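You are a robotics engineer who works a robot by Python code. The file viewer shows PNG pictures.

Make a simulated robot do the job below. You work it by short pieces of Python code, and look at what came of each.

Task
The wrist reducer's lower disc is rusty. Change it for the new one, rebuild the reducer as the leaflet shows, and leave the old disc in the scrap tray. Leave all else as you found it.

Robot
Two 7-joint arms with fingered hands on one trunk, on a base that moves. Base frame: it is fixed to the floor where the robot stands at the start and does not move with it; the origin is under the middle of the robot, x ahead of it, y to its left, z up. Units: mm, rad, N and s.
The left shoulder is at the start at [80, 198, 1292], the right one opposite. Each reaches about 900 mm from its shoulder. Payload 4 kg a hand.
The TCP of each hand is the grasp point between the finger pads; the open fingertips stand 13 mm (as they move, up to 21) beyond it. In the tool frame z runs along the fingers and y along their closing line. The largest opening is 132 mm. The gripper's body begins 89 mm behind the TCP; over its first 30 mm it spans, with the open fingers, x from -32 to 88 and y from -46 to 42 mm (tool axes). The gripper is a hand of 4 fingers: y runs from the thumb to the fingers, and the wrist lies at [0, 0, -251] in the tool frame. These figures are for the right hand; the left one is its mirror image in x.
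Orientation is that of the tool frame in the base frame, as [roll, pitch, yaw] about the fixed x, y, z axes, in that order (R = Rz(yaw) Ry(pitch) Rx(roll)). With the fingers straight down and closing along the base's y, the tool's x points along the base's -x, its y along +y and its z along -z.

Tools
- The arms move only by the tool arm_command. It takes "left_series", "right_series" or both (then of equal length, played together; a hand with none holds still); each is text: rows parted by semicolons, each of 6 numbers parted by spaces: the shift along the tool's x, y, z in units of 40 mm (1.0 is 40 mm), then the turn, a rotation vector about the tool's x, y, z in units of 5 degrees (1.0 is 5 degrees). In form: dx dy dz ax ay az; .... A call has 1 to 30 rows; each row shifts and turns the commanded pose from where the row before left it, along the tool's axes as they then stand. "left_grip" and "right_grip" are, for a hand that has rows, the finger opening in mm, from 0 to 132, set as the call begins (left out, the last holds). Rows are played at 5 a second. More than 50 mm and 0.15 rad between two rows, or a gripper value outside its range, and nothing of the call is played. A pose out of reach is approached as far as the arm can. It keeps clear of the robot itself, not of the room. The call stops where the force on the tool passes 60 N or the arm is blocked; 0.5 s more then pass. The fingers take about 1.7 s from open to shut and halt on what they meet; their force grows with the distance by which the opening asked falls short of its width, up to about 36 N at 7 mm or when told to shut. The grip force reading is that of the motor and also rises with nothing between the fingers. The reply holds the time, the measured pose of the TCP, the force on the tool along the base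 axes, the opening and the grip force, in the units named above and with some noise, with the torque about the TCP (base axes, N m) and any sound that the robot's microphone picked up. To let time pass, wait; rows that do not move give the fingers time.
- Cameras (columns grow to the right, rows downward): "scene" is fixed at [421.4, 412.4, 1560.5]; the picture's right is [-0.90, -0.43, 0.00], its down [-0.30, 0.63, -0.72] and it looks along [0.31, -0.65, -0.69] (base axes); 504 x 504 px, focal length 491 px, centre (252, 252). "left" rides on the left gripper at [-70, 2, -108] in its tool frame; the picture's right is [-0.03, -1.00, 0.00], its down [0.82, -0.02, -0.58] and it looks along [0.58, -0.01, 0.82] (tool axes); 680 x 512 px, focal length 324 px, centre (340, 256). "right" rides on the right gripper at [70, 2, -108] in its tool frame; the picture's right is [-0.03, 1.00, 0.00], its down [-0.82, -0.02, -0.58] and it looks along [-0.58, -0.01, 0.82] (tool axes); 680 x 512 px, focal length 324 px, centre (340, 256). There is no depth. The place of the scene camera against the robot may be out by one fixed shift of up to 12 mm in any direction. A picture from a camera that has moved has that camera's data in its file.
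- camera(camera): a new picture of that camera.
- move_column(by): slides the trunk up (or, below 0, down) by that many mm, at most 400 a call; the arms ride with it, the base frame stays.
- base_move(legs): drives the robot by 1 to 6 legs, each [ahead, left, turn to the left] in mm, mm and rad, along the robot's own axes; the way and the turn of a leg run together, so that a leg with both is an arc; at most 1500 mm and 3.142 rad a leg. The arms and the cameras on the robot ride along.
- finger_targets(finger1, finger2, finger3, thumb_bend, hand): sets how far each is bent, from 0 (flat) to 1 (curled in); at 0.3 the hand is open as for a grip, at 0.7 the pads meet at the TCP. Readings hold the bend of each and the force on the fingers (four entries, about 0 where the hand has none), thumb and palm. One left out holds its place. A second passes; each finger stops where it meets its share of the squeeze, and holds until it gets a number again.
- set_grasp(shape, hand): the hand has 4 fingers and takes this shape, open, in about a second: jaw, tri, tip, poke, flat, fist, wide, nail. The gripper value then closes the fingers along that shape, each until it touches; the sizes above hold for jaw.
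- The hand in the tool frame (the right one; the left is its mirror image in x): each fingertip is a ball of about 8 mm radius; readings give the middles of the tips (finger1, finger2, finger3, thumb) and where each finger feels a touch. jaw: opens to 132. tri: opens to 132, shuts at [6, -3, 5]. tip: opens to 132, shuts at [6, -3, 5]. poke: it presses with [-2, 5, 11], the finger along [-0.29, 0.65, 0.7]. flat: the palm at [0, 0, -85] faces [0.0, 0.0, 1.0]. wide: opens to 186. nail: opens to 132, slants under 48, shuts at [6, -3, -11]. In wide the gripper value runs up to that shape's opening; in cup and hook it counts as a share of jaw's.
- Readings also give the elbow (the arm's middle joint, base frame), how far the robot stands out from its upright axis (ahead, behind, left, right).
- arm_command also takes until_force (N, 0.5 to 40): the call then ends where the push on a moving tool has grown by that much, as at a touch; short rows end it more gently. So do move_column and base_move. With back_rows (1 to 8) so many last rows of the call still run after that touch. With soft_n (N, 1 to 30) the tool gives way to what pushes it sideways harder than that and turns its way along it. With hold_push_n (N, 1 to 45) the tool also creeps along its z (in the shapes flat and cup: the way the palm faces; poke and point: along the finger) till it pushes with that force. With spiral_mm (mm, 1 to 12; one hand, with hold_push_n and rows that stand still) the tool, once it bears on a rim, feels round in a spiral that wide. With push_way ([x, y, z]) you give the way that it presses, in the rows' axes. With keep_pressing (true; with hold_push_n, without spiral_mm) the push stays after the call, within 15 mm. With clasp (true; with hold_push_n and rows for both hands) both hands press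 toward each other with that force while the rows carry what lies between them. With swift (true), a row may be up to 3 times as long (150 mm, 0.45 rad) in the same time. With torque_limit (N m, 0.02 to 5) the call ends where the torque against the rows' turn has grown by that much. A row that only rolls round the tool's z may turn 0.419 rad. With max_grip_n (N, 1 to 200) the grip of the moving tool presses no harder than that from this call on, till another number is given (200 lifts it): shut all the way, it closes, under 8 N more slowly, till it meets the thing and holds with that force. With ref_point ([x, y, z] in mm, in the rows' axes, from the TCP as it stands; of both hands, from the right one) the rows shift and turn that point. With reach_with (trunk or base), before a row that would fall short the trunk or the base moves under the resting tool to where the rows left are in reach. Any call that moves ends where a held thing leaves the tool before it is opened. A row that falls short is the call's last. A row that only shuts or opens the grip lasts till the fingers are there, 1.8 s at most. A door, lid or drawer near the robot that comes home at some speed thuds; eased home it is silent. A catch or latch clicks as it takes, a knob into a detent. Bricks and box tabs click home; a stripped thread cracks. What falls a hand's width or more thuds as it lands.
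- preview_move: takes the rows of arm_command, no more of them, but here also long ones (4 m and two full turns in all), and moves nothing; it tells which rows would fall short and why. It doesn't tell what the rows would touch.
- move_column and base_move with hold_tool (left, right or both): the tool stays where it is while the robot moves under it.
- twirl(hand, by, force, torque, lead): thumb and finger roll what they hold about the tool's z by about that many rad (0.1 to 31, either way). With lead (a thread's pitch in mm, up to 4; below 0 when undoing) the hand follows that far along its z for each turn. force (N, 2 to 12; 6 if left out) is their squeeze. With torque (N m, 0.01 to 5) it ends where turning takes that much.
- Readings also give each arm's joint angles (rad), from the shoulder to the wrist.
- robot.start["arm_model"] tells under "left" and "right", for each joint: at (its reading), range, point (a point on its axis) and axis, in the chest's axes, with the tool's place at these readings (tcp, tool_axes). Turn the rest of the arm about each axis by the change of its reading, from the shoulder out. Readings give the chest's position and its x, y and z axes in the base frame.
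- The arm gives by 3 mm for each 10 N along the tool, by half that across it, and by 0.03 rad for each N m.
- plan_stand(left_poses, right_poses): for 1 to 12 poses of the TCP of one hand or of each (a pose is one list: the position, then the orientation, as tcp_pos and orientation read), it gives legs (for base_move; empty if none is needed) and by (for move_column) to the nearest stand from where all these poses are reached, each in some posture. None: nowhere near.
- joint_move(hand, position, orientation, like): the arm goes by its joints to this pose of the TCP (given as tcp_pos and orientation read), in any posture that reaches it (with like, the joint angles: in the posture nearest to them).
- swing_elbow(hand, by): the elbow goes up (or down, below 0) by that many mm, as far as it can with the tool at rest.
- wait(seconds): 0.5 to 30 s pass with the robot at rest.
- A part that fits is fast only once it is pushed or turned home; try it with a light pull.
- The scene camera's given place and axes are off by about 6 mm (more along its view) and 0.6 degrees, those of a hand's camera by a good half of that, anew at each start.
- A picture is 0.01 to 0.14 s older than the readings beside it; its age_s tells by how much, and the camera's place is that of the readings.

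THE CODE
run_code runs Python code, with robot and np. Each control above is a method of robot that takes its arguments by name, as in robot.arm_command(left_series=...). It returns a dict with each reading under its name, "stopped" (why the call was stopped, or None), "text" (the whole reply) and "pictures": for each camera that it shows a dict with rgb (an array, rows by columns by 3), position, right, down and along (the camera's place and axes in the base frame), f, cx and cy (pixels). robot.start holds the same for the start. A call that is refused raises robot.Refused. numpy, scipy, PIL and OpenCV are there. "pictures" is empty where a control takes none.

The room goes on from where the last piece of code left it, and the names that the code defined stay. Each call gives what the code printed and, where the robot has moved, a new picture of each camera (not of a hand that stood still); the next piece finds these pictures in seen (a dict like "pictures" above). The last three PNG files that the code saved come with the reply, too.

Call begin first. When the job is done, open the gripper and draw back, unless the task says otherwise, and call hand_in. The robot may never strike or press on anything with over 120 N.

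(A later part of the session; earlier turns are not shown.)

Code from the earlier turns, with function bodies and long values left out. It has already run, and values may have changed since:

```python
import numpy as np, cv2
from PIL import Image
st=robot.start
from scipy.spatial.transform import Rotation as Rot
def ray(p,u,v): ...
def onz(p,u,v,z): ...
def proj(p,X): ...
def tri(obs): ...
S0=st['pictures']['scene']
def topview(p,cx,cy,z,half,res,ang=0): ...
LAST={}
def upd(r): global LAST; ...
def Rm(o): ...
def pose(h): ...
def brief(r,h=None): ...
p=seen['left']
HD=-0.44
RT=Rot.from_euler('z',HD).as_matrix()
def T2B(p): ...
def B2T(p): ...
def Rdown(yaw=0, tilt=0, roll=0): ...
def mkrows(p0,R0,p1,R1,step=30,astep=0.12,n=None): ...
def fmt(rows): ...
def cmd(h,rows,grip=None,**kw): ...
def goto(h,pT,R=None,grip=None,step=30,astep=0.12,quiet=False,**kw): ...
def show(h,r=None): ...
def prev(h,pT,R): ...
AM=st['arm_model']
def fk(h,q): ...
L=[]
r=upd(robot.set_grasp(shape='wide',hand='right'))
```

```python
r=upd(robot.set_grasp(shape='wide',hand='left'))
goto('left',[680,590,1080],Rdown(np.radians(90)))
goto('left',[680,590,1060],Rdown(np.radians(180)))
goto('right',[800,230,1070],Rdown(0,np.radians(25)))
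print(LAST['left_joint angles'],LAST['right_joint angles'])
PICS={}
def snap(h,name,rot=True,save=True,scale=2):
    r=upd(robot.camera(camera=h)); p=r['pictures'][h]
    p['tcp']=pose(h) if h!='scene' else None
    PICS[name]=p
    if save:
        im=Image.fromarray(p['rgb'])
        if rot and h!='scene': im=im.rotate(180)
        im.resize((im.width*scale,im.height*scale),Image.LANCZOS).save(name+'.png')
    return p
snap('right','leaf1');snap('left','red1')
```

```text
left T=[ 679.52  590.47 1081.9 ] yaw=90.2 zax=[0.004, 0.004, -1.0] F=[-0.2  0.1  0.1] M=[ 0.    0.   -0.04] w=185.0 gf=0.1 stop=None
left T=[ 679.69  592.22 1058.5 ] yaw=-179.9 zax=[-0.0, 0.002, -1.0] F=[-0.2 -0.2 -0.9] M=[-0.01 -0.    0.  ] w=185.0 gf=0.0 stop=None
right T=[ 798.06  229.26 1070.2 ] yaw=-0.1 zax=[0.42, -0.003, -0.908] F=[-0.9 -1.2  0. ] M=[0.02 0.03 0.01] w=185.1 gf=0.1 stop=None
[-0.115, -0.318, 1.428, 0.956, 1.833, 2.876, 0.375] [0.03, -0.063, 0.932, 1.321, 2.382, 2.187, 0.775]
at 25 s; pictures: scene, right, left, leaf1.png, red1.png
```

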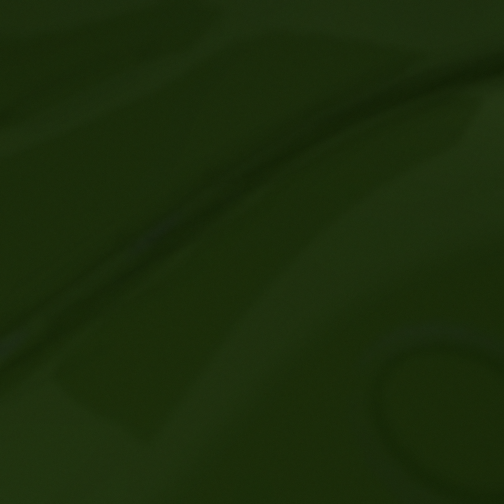

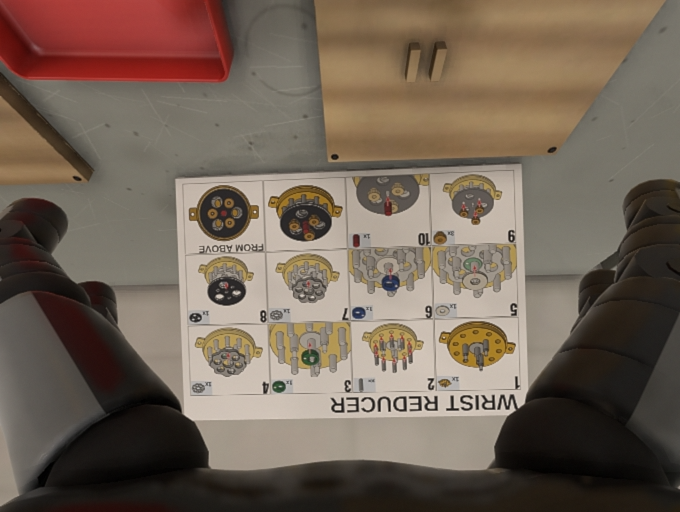

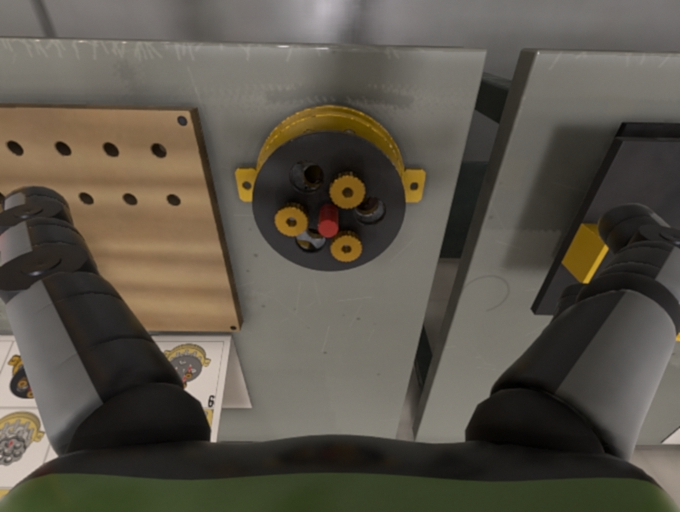

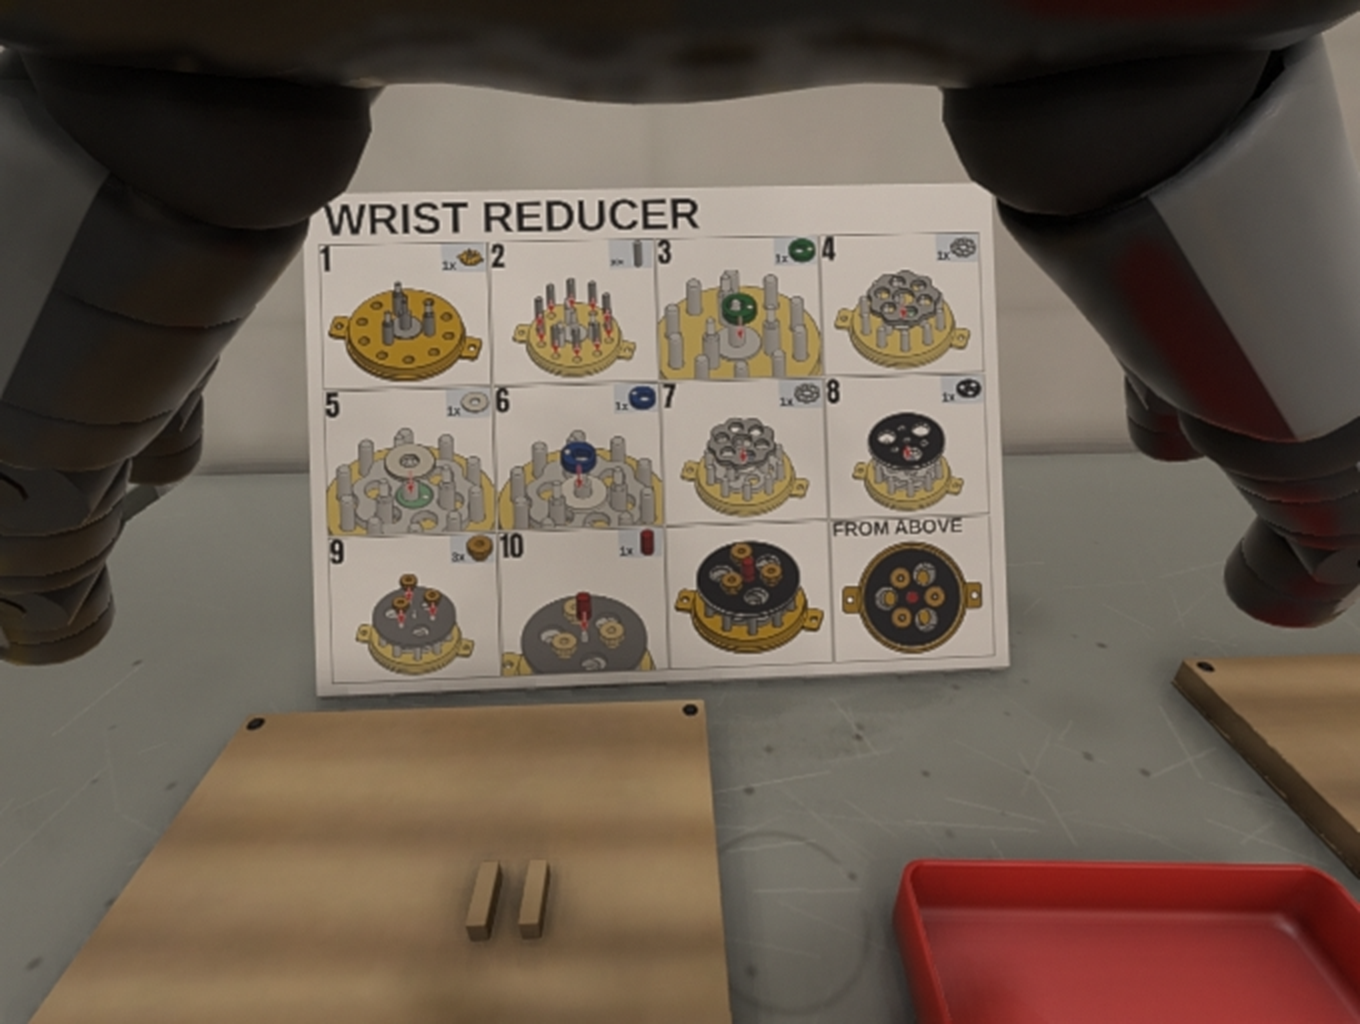

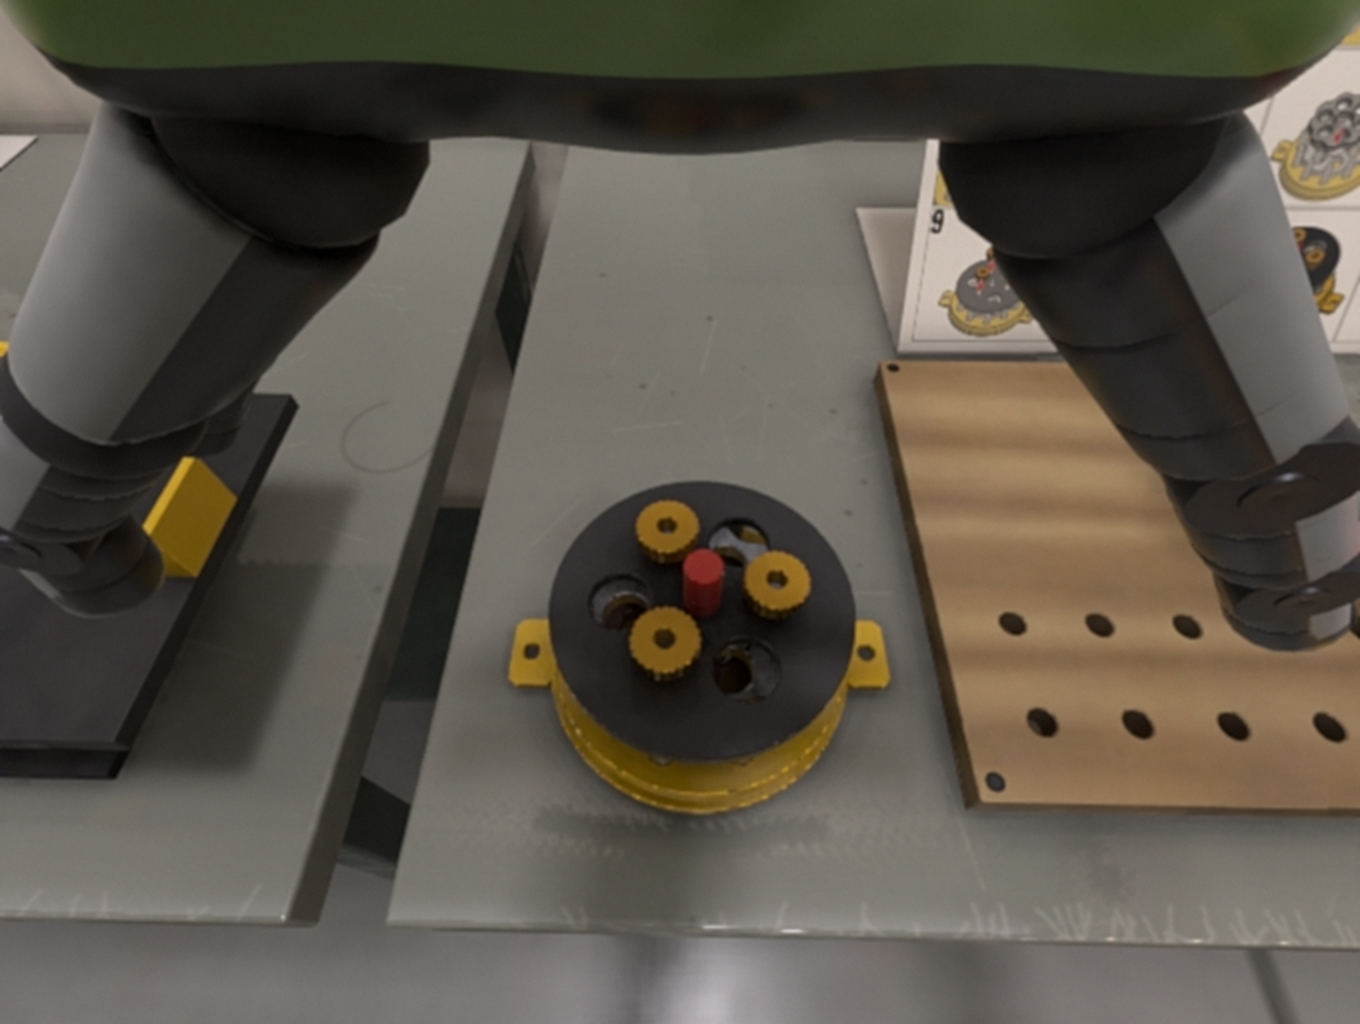

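```python
L1=PICS['leaf1']
for n,a,b in [('BR',(217.5,196),(176,178)),('TR',(170,67.5),(186,421)),('BL',(48,279),(521.5,164))]:
    X,e=tri([(S0,*a),(L1,*b)]); print(n,B2T(X),e)
print(B2T(L1['position']),B2T(L1['along']))
```

```text
BR [1123.08  -73.01  715.35] [array([ 0.97, -1.11]), array([ 2.19, -0.95])]
TR [1114.36   38.35 1114.91] [array([ 0.05, -0.02]), array([0.08, 0.01])]
BL [979.48 447.27 843.88] [array([-0.47, -0.72]), array([ 0.11, -1.45])]
[ 688.91  231.04 1137.9 ] [ 0.87 -0.02 -0.5 ]
at 25 s; pictures: none, as the robot has not moved
```

```python
CAMT={'right':np.array([70,2,-108.]),'left':np.array([-70,2,-108.])}
def camgoto(h,cT,R,**kw):
    return goto(h,np.array(cT,float)-B2T(R@CAMT[h]),R,**kw)
nrm=np.array([-0.892,0,0.451]);upv=np.array([0.451,0,0.892])
Rl=Rdown(0,np.radians(26))
for nm,w,s in [('la',140,195),('lb',335,195),('lc',335,85),('ld',140,85)]:
    c=np.array([979,w,848.])+upv*s+nrm*195
    camgoto('right',c,Rl)
    robot.wait(seconds=0.5)
    snap('right',nm,save=False)
def crop(p,box,scale,name,rot=True):
    im=Image.fromarray(p['rgb']).crop(box)
    if rot: im=im.rotate(180)
    im=im.resize((int(im.width*scale),int(im.height*scale)),Image.LANCZOS)
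    if name: im.save(name+'.png')
    return im
crop(PICS['lb'],(130,100,550,420),3.5,'lb');crop(PICS['la'],(130,100,550,420),3.5,'la');crop(PICS['lc'],(130,100,550,420),3.5,'lc')
```

```text
right T=[1007.39  139.14 1043.4 ] yaw=0.0 zax=[0.437, 0.003, -0.9] F=[-0.1  0.3  0.8] M=[-0.   -0.01 -0.04] w=185.1 gf=0.2 stop=None
right T=[1000.08  334.98 1044.  ] yaw=0.0 zax=[0.439, -0.0, -0.898] F=[-0.2  0.5 -0.4] M=[ 0.04 -0.01  0.  ] w=185.1 gf=0.0 stop=None
right T=[953.85 332.45 945.8 ] yaw=0.0 zax=[0.439, -0.0, -0.898] F=[-0.7  0.   0.5] M=[ 0.01  0.   -0.02] w=185.1 gf=0.2 stop=None
right T=[954.84 137.83 944.8 ] yaw=0.0 zax=[0.439, 0.002, -0.898] F=[-0.1 -1.5 -0.1] M=[-0.03 -0.03  0.02] w=185.1 gf=0.1 stop=None
at 36 s; pictures: scene, right, lb.png, la.png, lc.png
```

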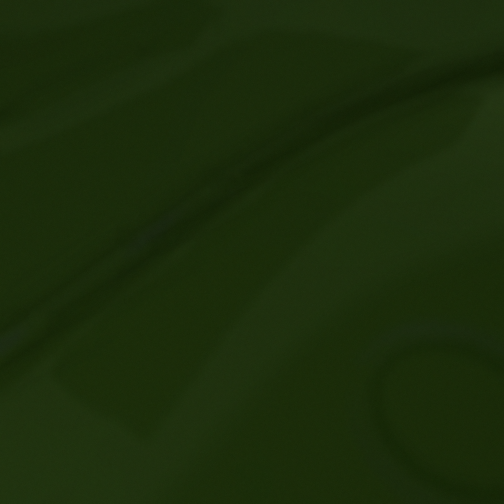

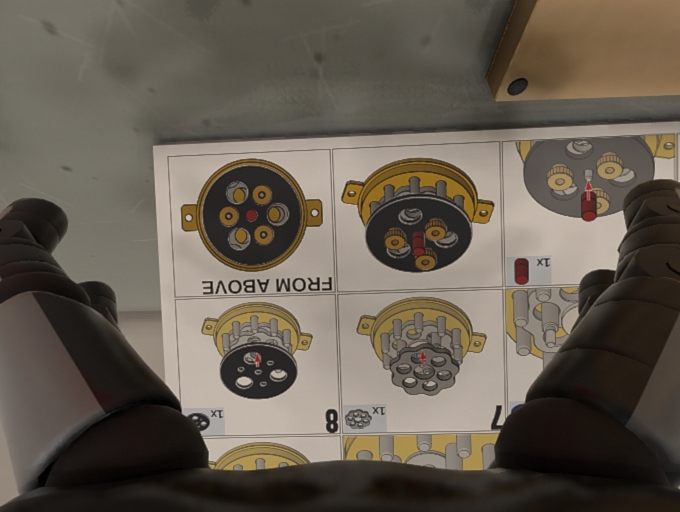

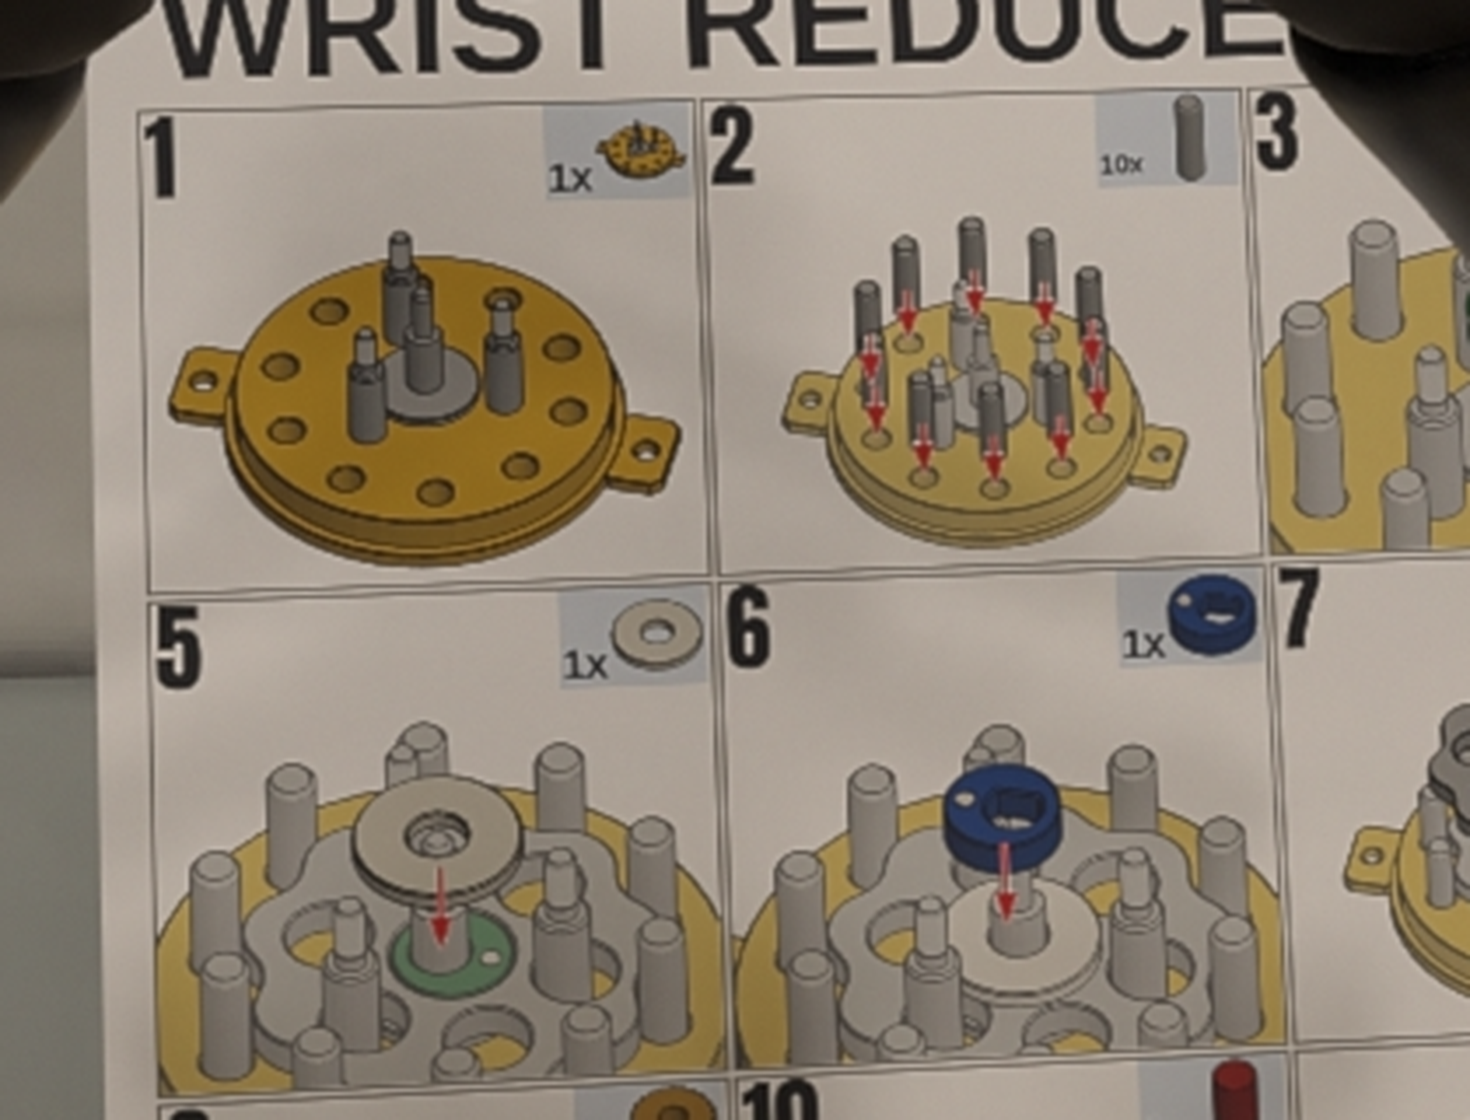

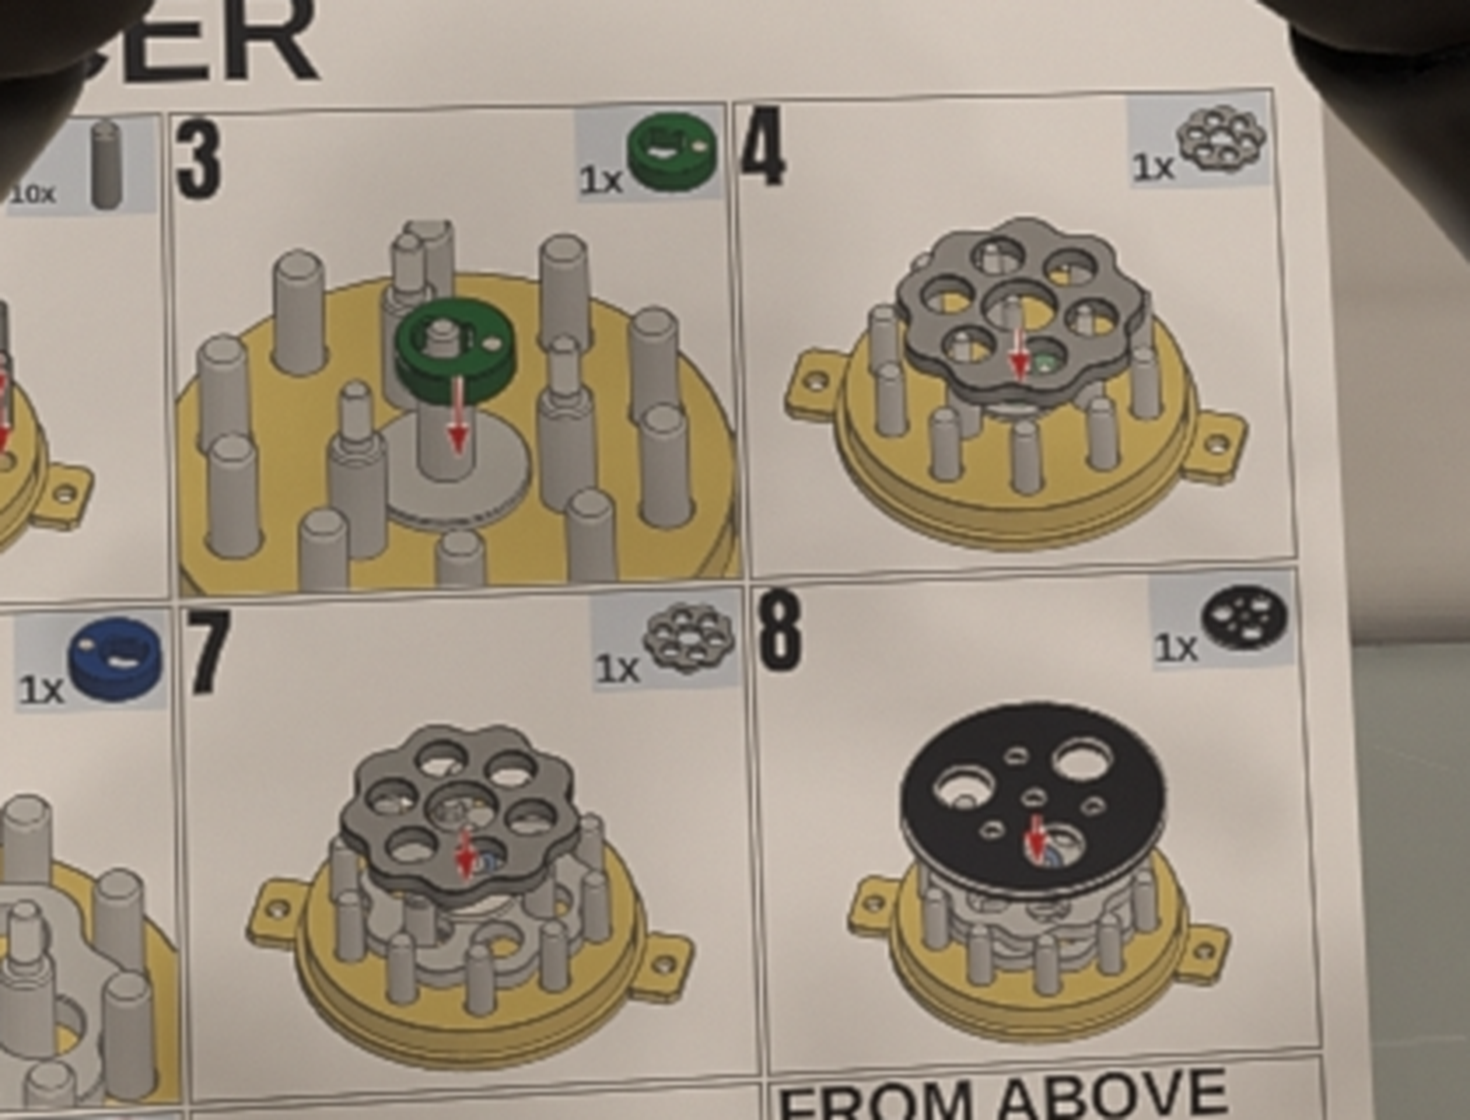

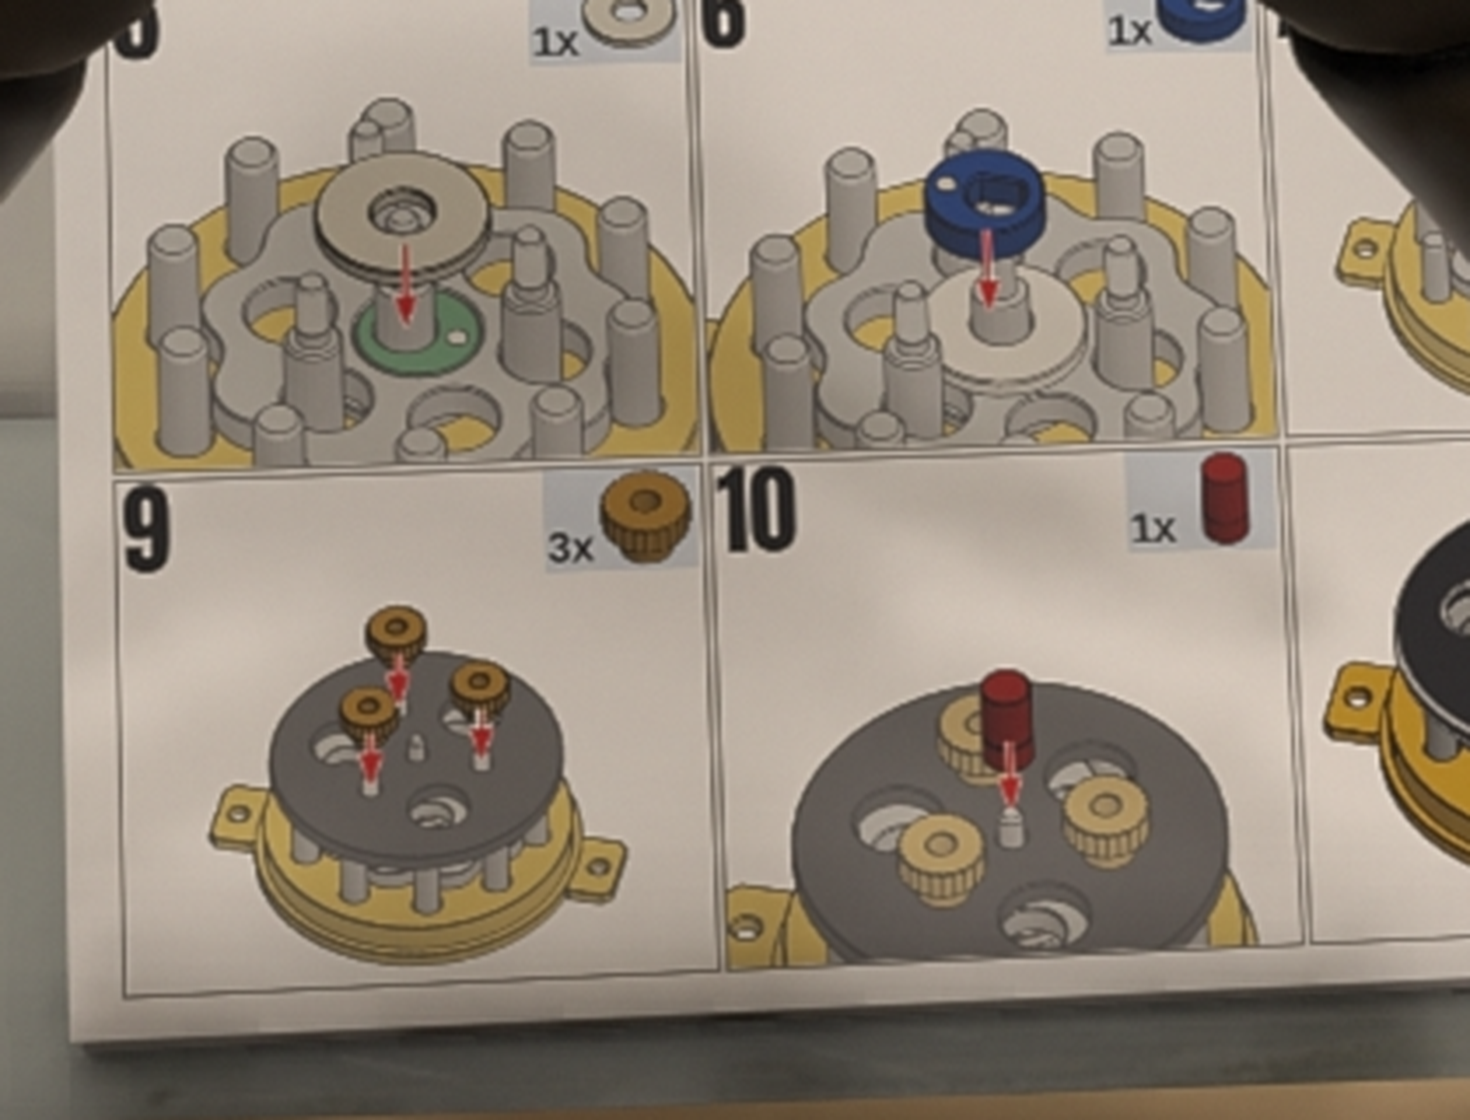

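```python
crop(PICS['ld'],(140,130,520,440),4,'ld')
goto('right',[800,100,1060],Rdown(0,np.radians(10)))
goto('right',[700,60,1060],Rdown(0,0))
RC=np.array([742,590,930.])
def lookR(h,az,el):
    # camera looks along azimuth az (table frame, 0=+u), el below the horizontal
    yaw=az if h=='right' else az+np.pi
    t=np.radians(54.7)-el   # extra lean
    return Rdown(yaw,t if h=='right' else -t)
def lookat(h,tT,az,el,dist,**kw):
    R=lookR(h,np.radians(az),np.radians(el))
    a=np.array([np.cos(np.radians(el))*np.cos(np.radians(az)),np.cos(np.radians(el))*np.sin(np.radians(az)),-np.sin(np.radians(el))])
    cT=np.array(tT,float)-a*dist
    if kw.pop('dry',False):
        pT=cT-B2T(R@CAMT[h]); print(pT); return prev(h,pT,R)
    return camgoto(h,cT,R,**kw)
print(lookat('left',RC,0,88,200,dry=True))
print(lookat('left',[742,590,900],0,15,250,dry=True))
print(lookat('left',[742,590,900],0,35,220,dry=True))
```

```text
right T=[ 799.27   98.97 1059.2 ] yaw=0.1 zax=[0.178, -0.0, -0.984] F=[-0.2  0.6 -0.3] M=[ 0.03  0.04 -0.02] w=185.1 gf=0.0 stop=None
right T=[ 700.76   60.77 1061.3 ] yaw=-0.3 zax=[0.003, -0.001, -1.0] F=[ 0.2 -0.4 -0.4] M=[-0.    0.01  0.  ] w=185.1 gf=0.0 stop=None
[ 734.23  592.   1001.18]
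every row is in reach
left fingertips at the last pose, as now bent (base frame): [[866.0, 133.0, 1022.0], [893.0, 120.0, 1002.0], [980.0, 307.0, 1001.0], [952.0, 317.0, 1022.0]]
[623.36 592.   926.32]
every row is in reach
left fingertips at the last pose, as now bent (base frame): [[753.0, 186.0, 925.0], [778.0, 174.0, 948.0], [865.0, 361.0, 947.0], [838.0, 370.0, 925.0]]
[664.1 592.  948.1]
every row is in reach
left fingertips at the last pose, as now bent (base frame): [[790.0, 168.0, 954.0], [821.0, 154.0, 966.0], [908.0, 340.0, 966.0], [876.0, 352.0, 954.0]]
at 39 s; pictures: scene, right, ld.png
```

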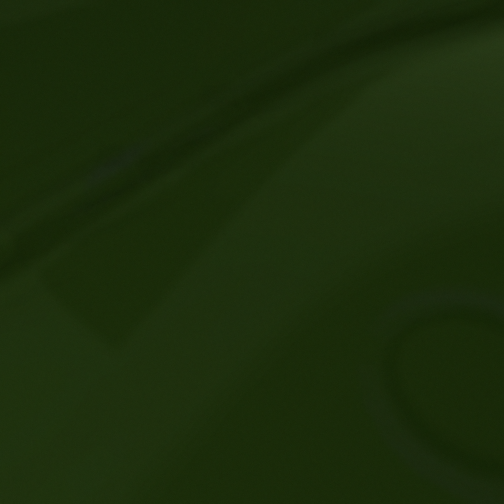

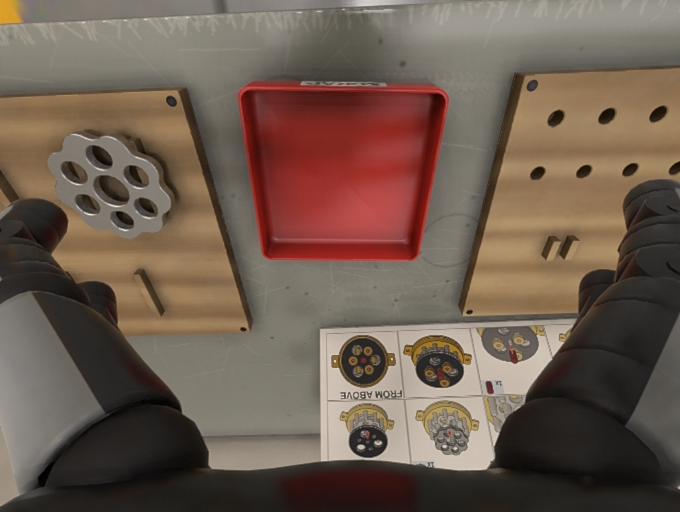

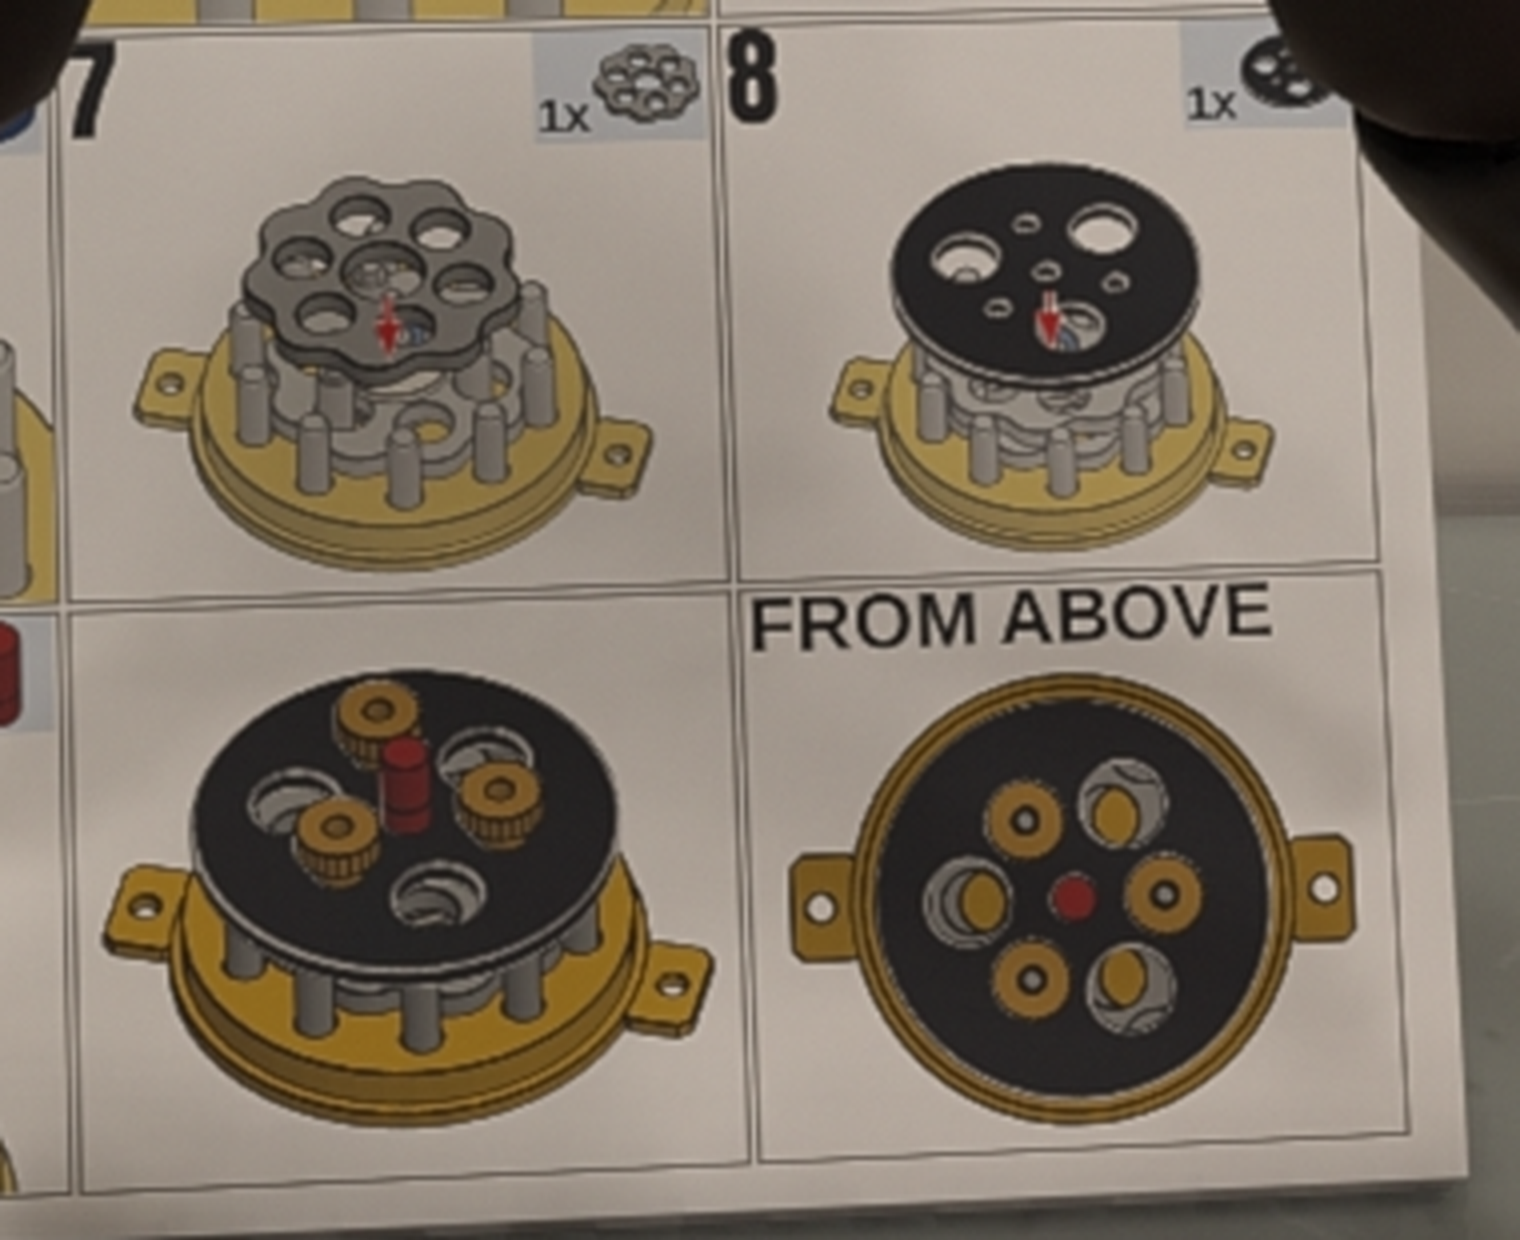

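```python
def shot(h,name,**kw):
    upd(robot.wait(seconds=0.6)); return snap(h,name,save=False)
lookat('left',RC,0,88,215); shot('left','r_top')
lookat('left',RC,0,55,230); shot('left','r_55')
lookat('left',[742,590,905],0,30,240); shot('left','r_30')
lookat('left',[742,590,900],0,12,250); shot('left','r_12')
crop(PICS['r_top'],(170,110,510,400),4,'a');crop(PICS['r_30'],(170,110,510,400),4,'b');crop(PICS['r_12'],(170,140,510,380),4,'c')
```

```text
left T=[ 735.85  591.02 1015.8 ] yaw=-179.7 zax=[-0.551, -0.003, -0.835] F=[ 0.  -0.5  0.2] M=[-0.02  0.01 -0.02] w=185.0 gf=0.1 stop=None
left T=[ 677.38  592.9  1010.9 ] yaw=-179.8 zax=[-0.002, -0.006, -1.0] F=[-0.8 -0.4 -0.2] M=[ 0.02 -0.04 -0.03] w=185.0 gf=0.1 stop=None
left T=[644.8  592.37 955.6 ] yaw=179.6 zax=[0.417, 0.005, -0.909] F=[ 0.4  0.1 -0.1] M=[-0.01  0.05 -0.02] w=185.0 gf=0.1 stop=None
left T=[620.78 590.34 919.  ] yaw=-179.9 zax=[0.678, -0.003, -0.735] F=[0.7 0.4 0. ] M=[-0.   -0.01  0.  ] w=185.0 gf=0.1 stop=None
at 48 s; pictures: scene, left, a.png, b.png, c.png
```

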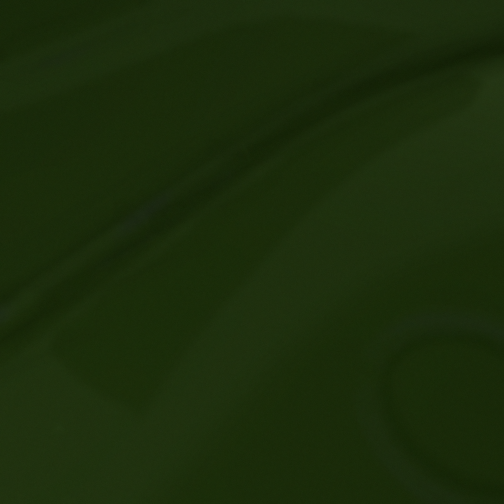

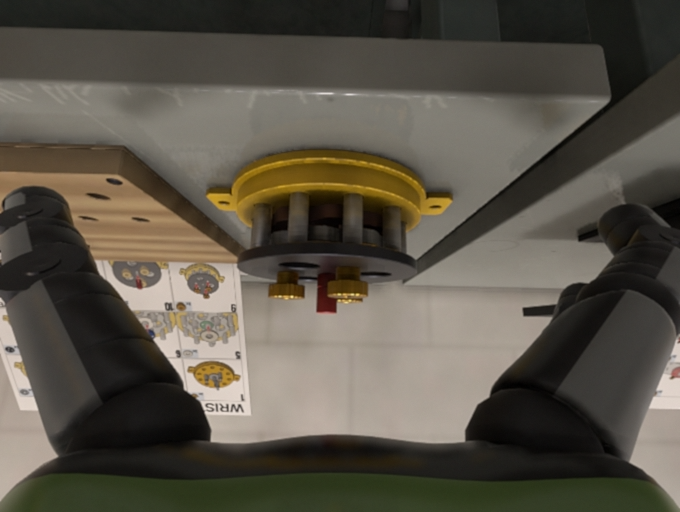

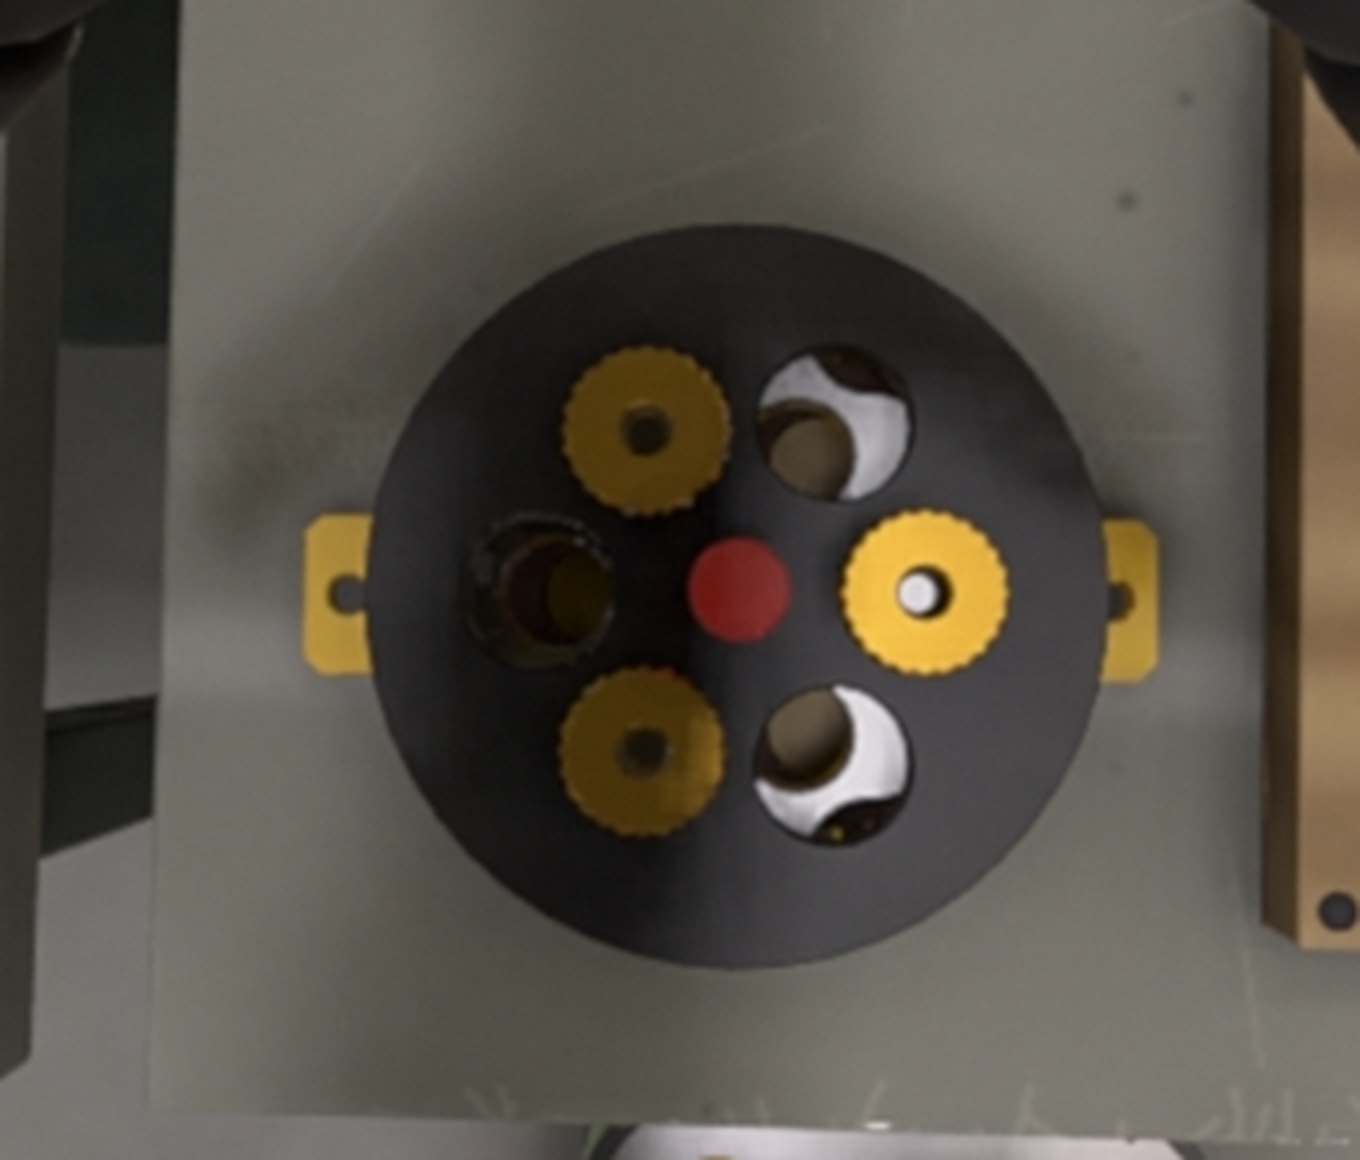

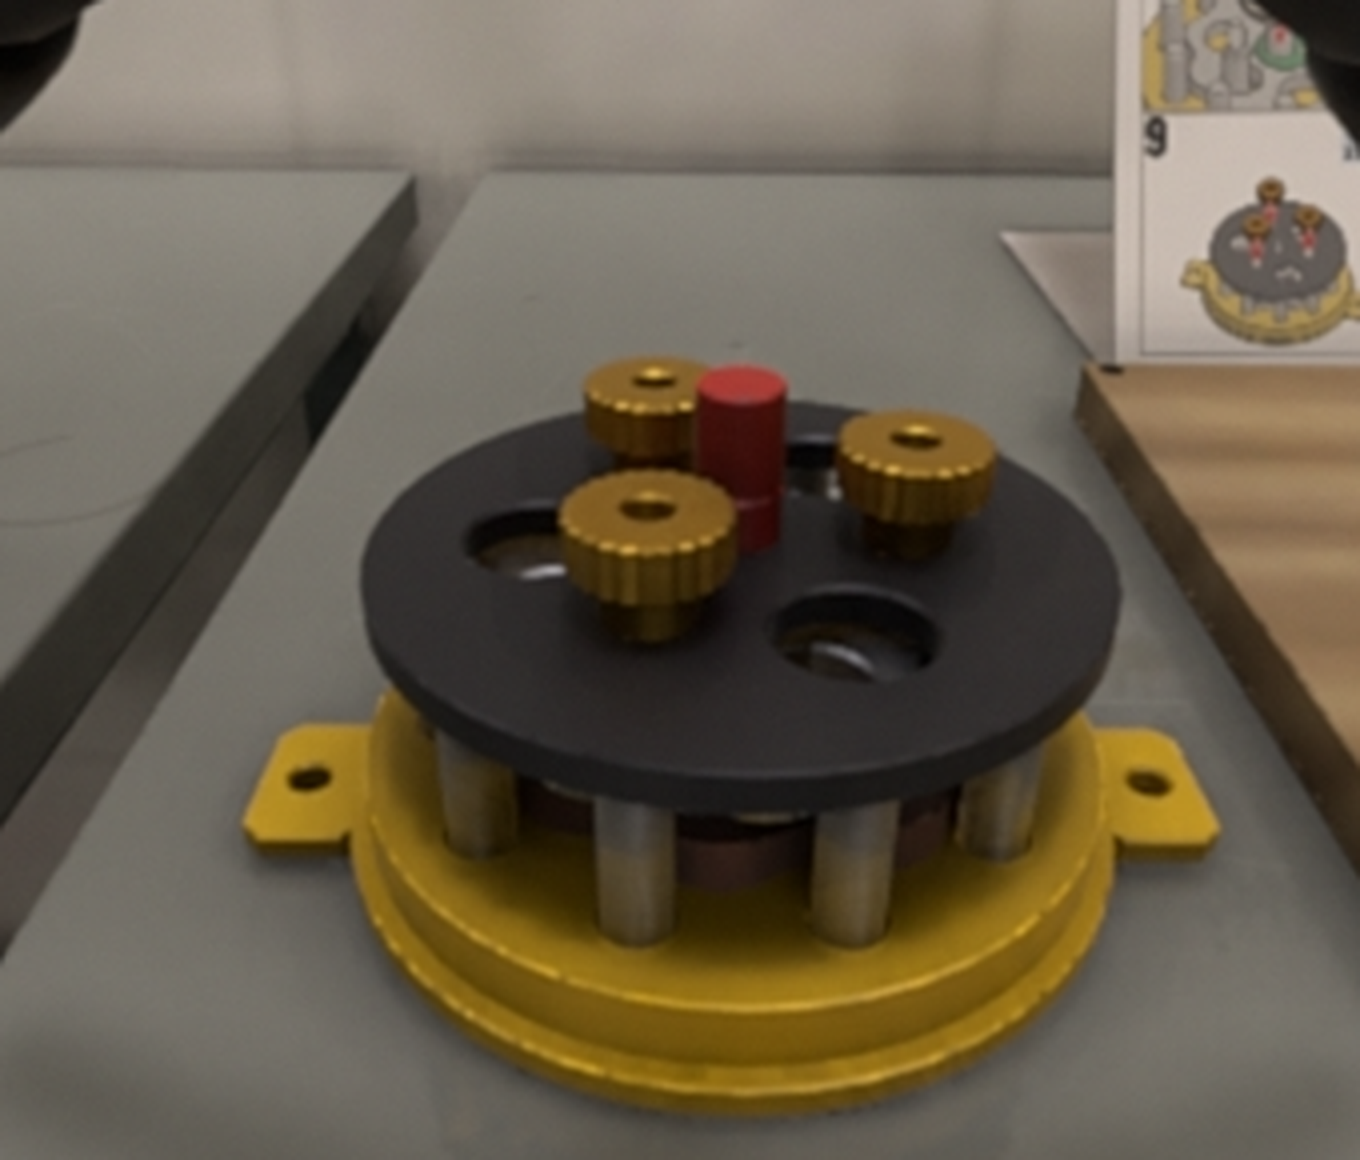

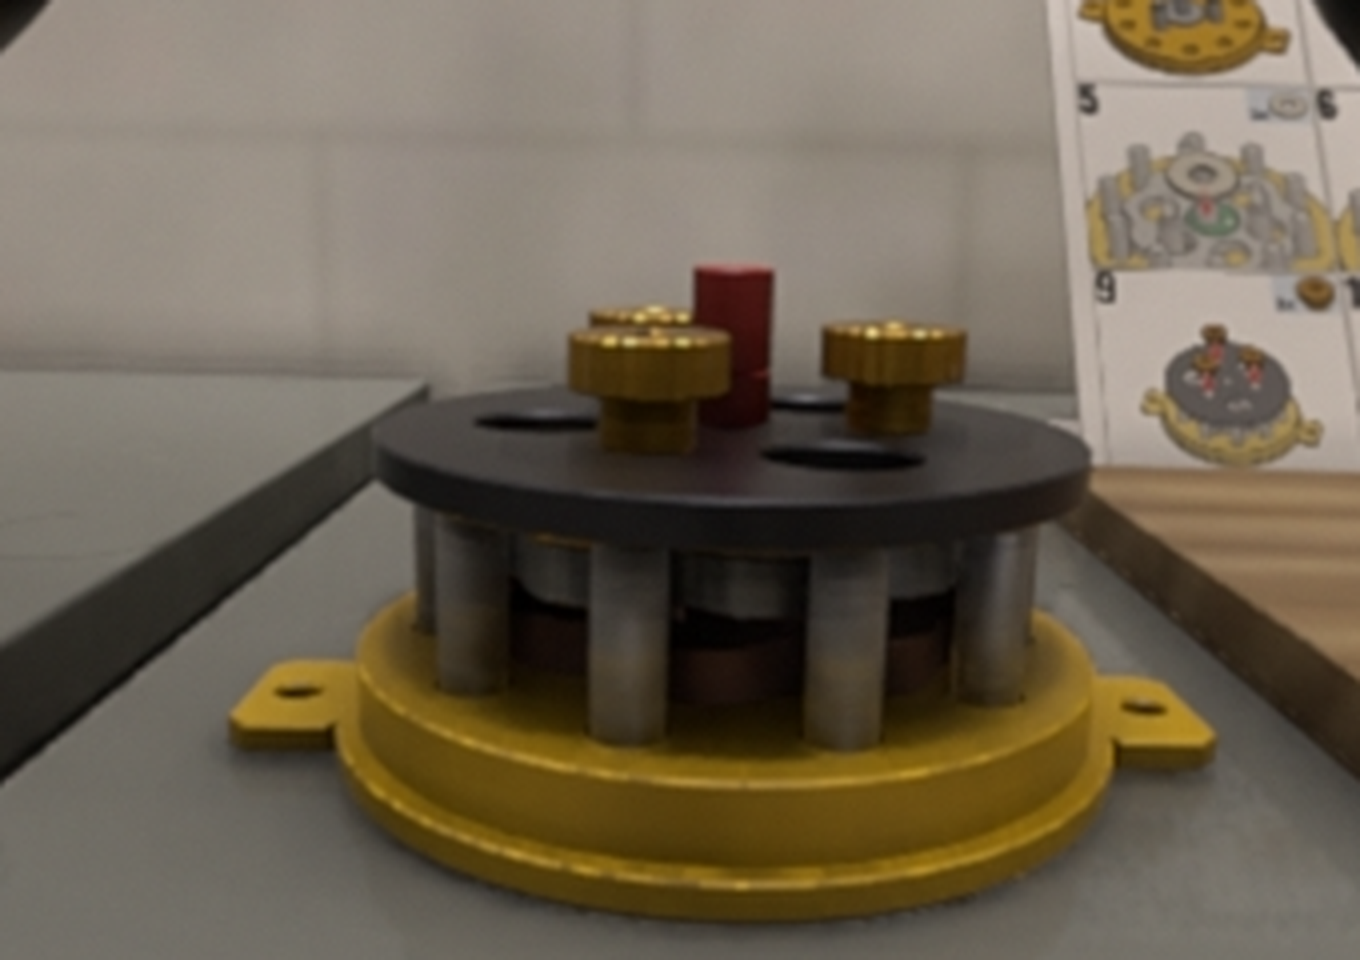

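```python
goto('left',[600,600,1000],Rdown(np.pi,-np.radians(20)))
goto('left',[600,620,1080],Rdown(np.pi,0))
goto('right',[650,150,1080],Rdown(0,0))
r=upd(robot.base_move(legs=[[40,260,0]])); print(r['stopped'],B2T(LAST['chest position']),LAST['robot x, y, heading'])
upd(robot.wait(seconds=2))
show('left');show('right')
```

```text
left T=[601.59 601.76 999.7 ] yaw=-179.7 zax=[0.35, -0.002, -0.937] F=[ 0.6 -0.5  0.6] M=[-0.02  0.04  0.02] w=185.0 gf=0.0 stop=None
left T=[ 598.46  618.96 1075.4 ] yaw=179.9 zax=[0.026, -0.006, -1.0] F=[ 0.3  0.  -0.5] M=[-0.02 -0.02  0.01] w=185.0 gf=0.2 stop=None
right T=[ 650.18  146.38 1078.5 ] yaw=0.1 zax=[-0.006, -0.004, -1.0] F=[0.1 0.2 0.3] M=[0.04 0.01 0.  ] w=185.1 gf=0.0 stop=None
None [ 241.71  692.85 1422.  ] [514.5, 531.0, -0.45]
left T=[ 640.51  874.07 1074.4 ] yaw=179.7 zax=[0.025, -0.002, -1.0] F=[ 0.5 -0.5  0.1] M=[-0.03 -0.01  0.05] w=185.0 gf=0.0 stop=None
right T=[ 689.64  401.82 1079.2 ] yaw=-0.4 zax=[-0.006, -0.002, -1.0] F=[0.  0.2 0.2] M=[-0.   -0.02 -0.03] w=185.1 gf=0.0 stop=None
at 56 s; pictures: scene, right, left
```

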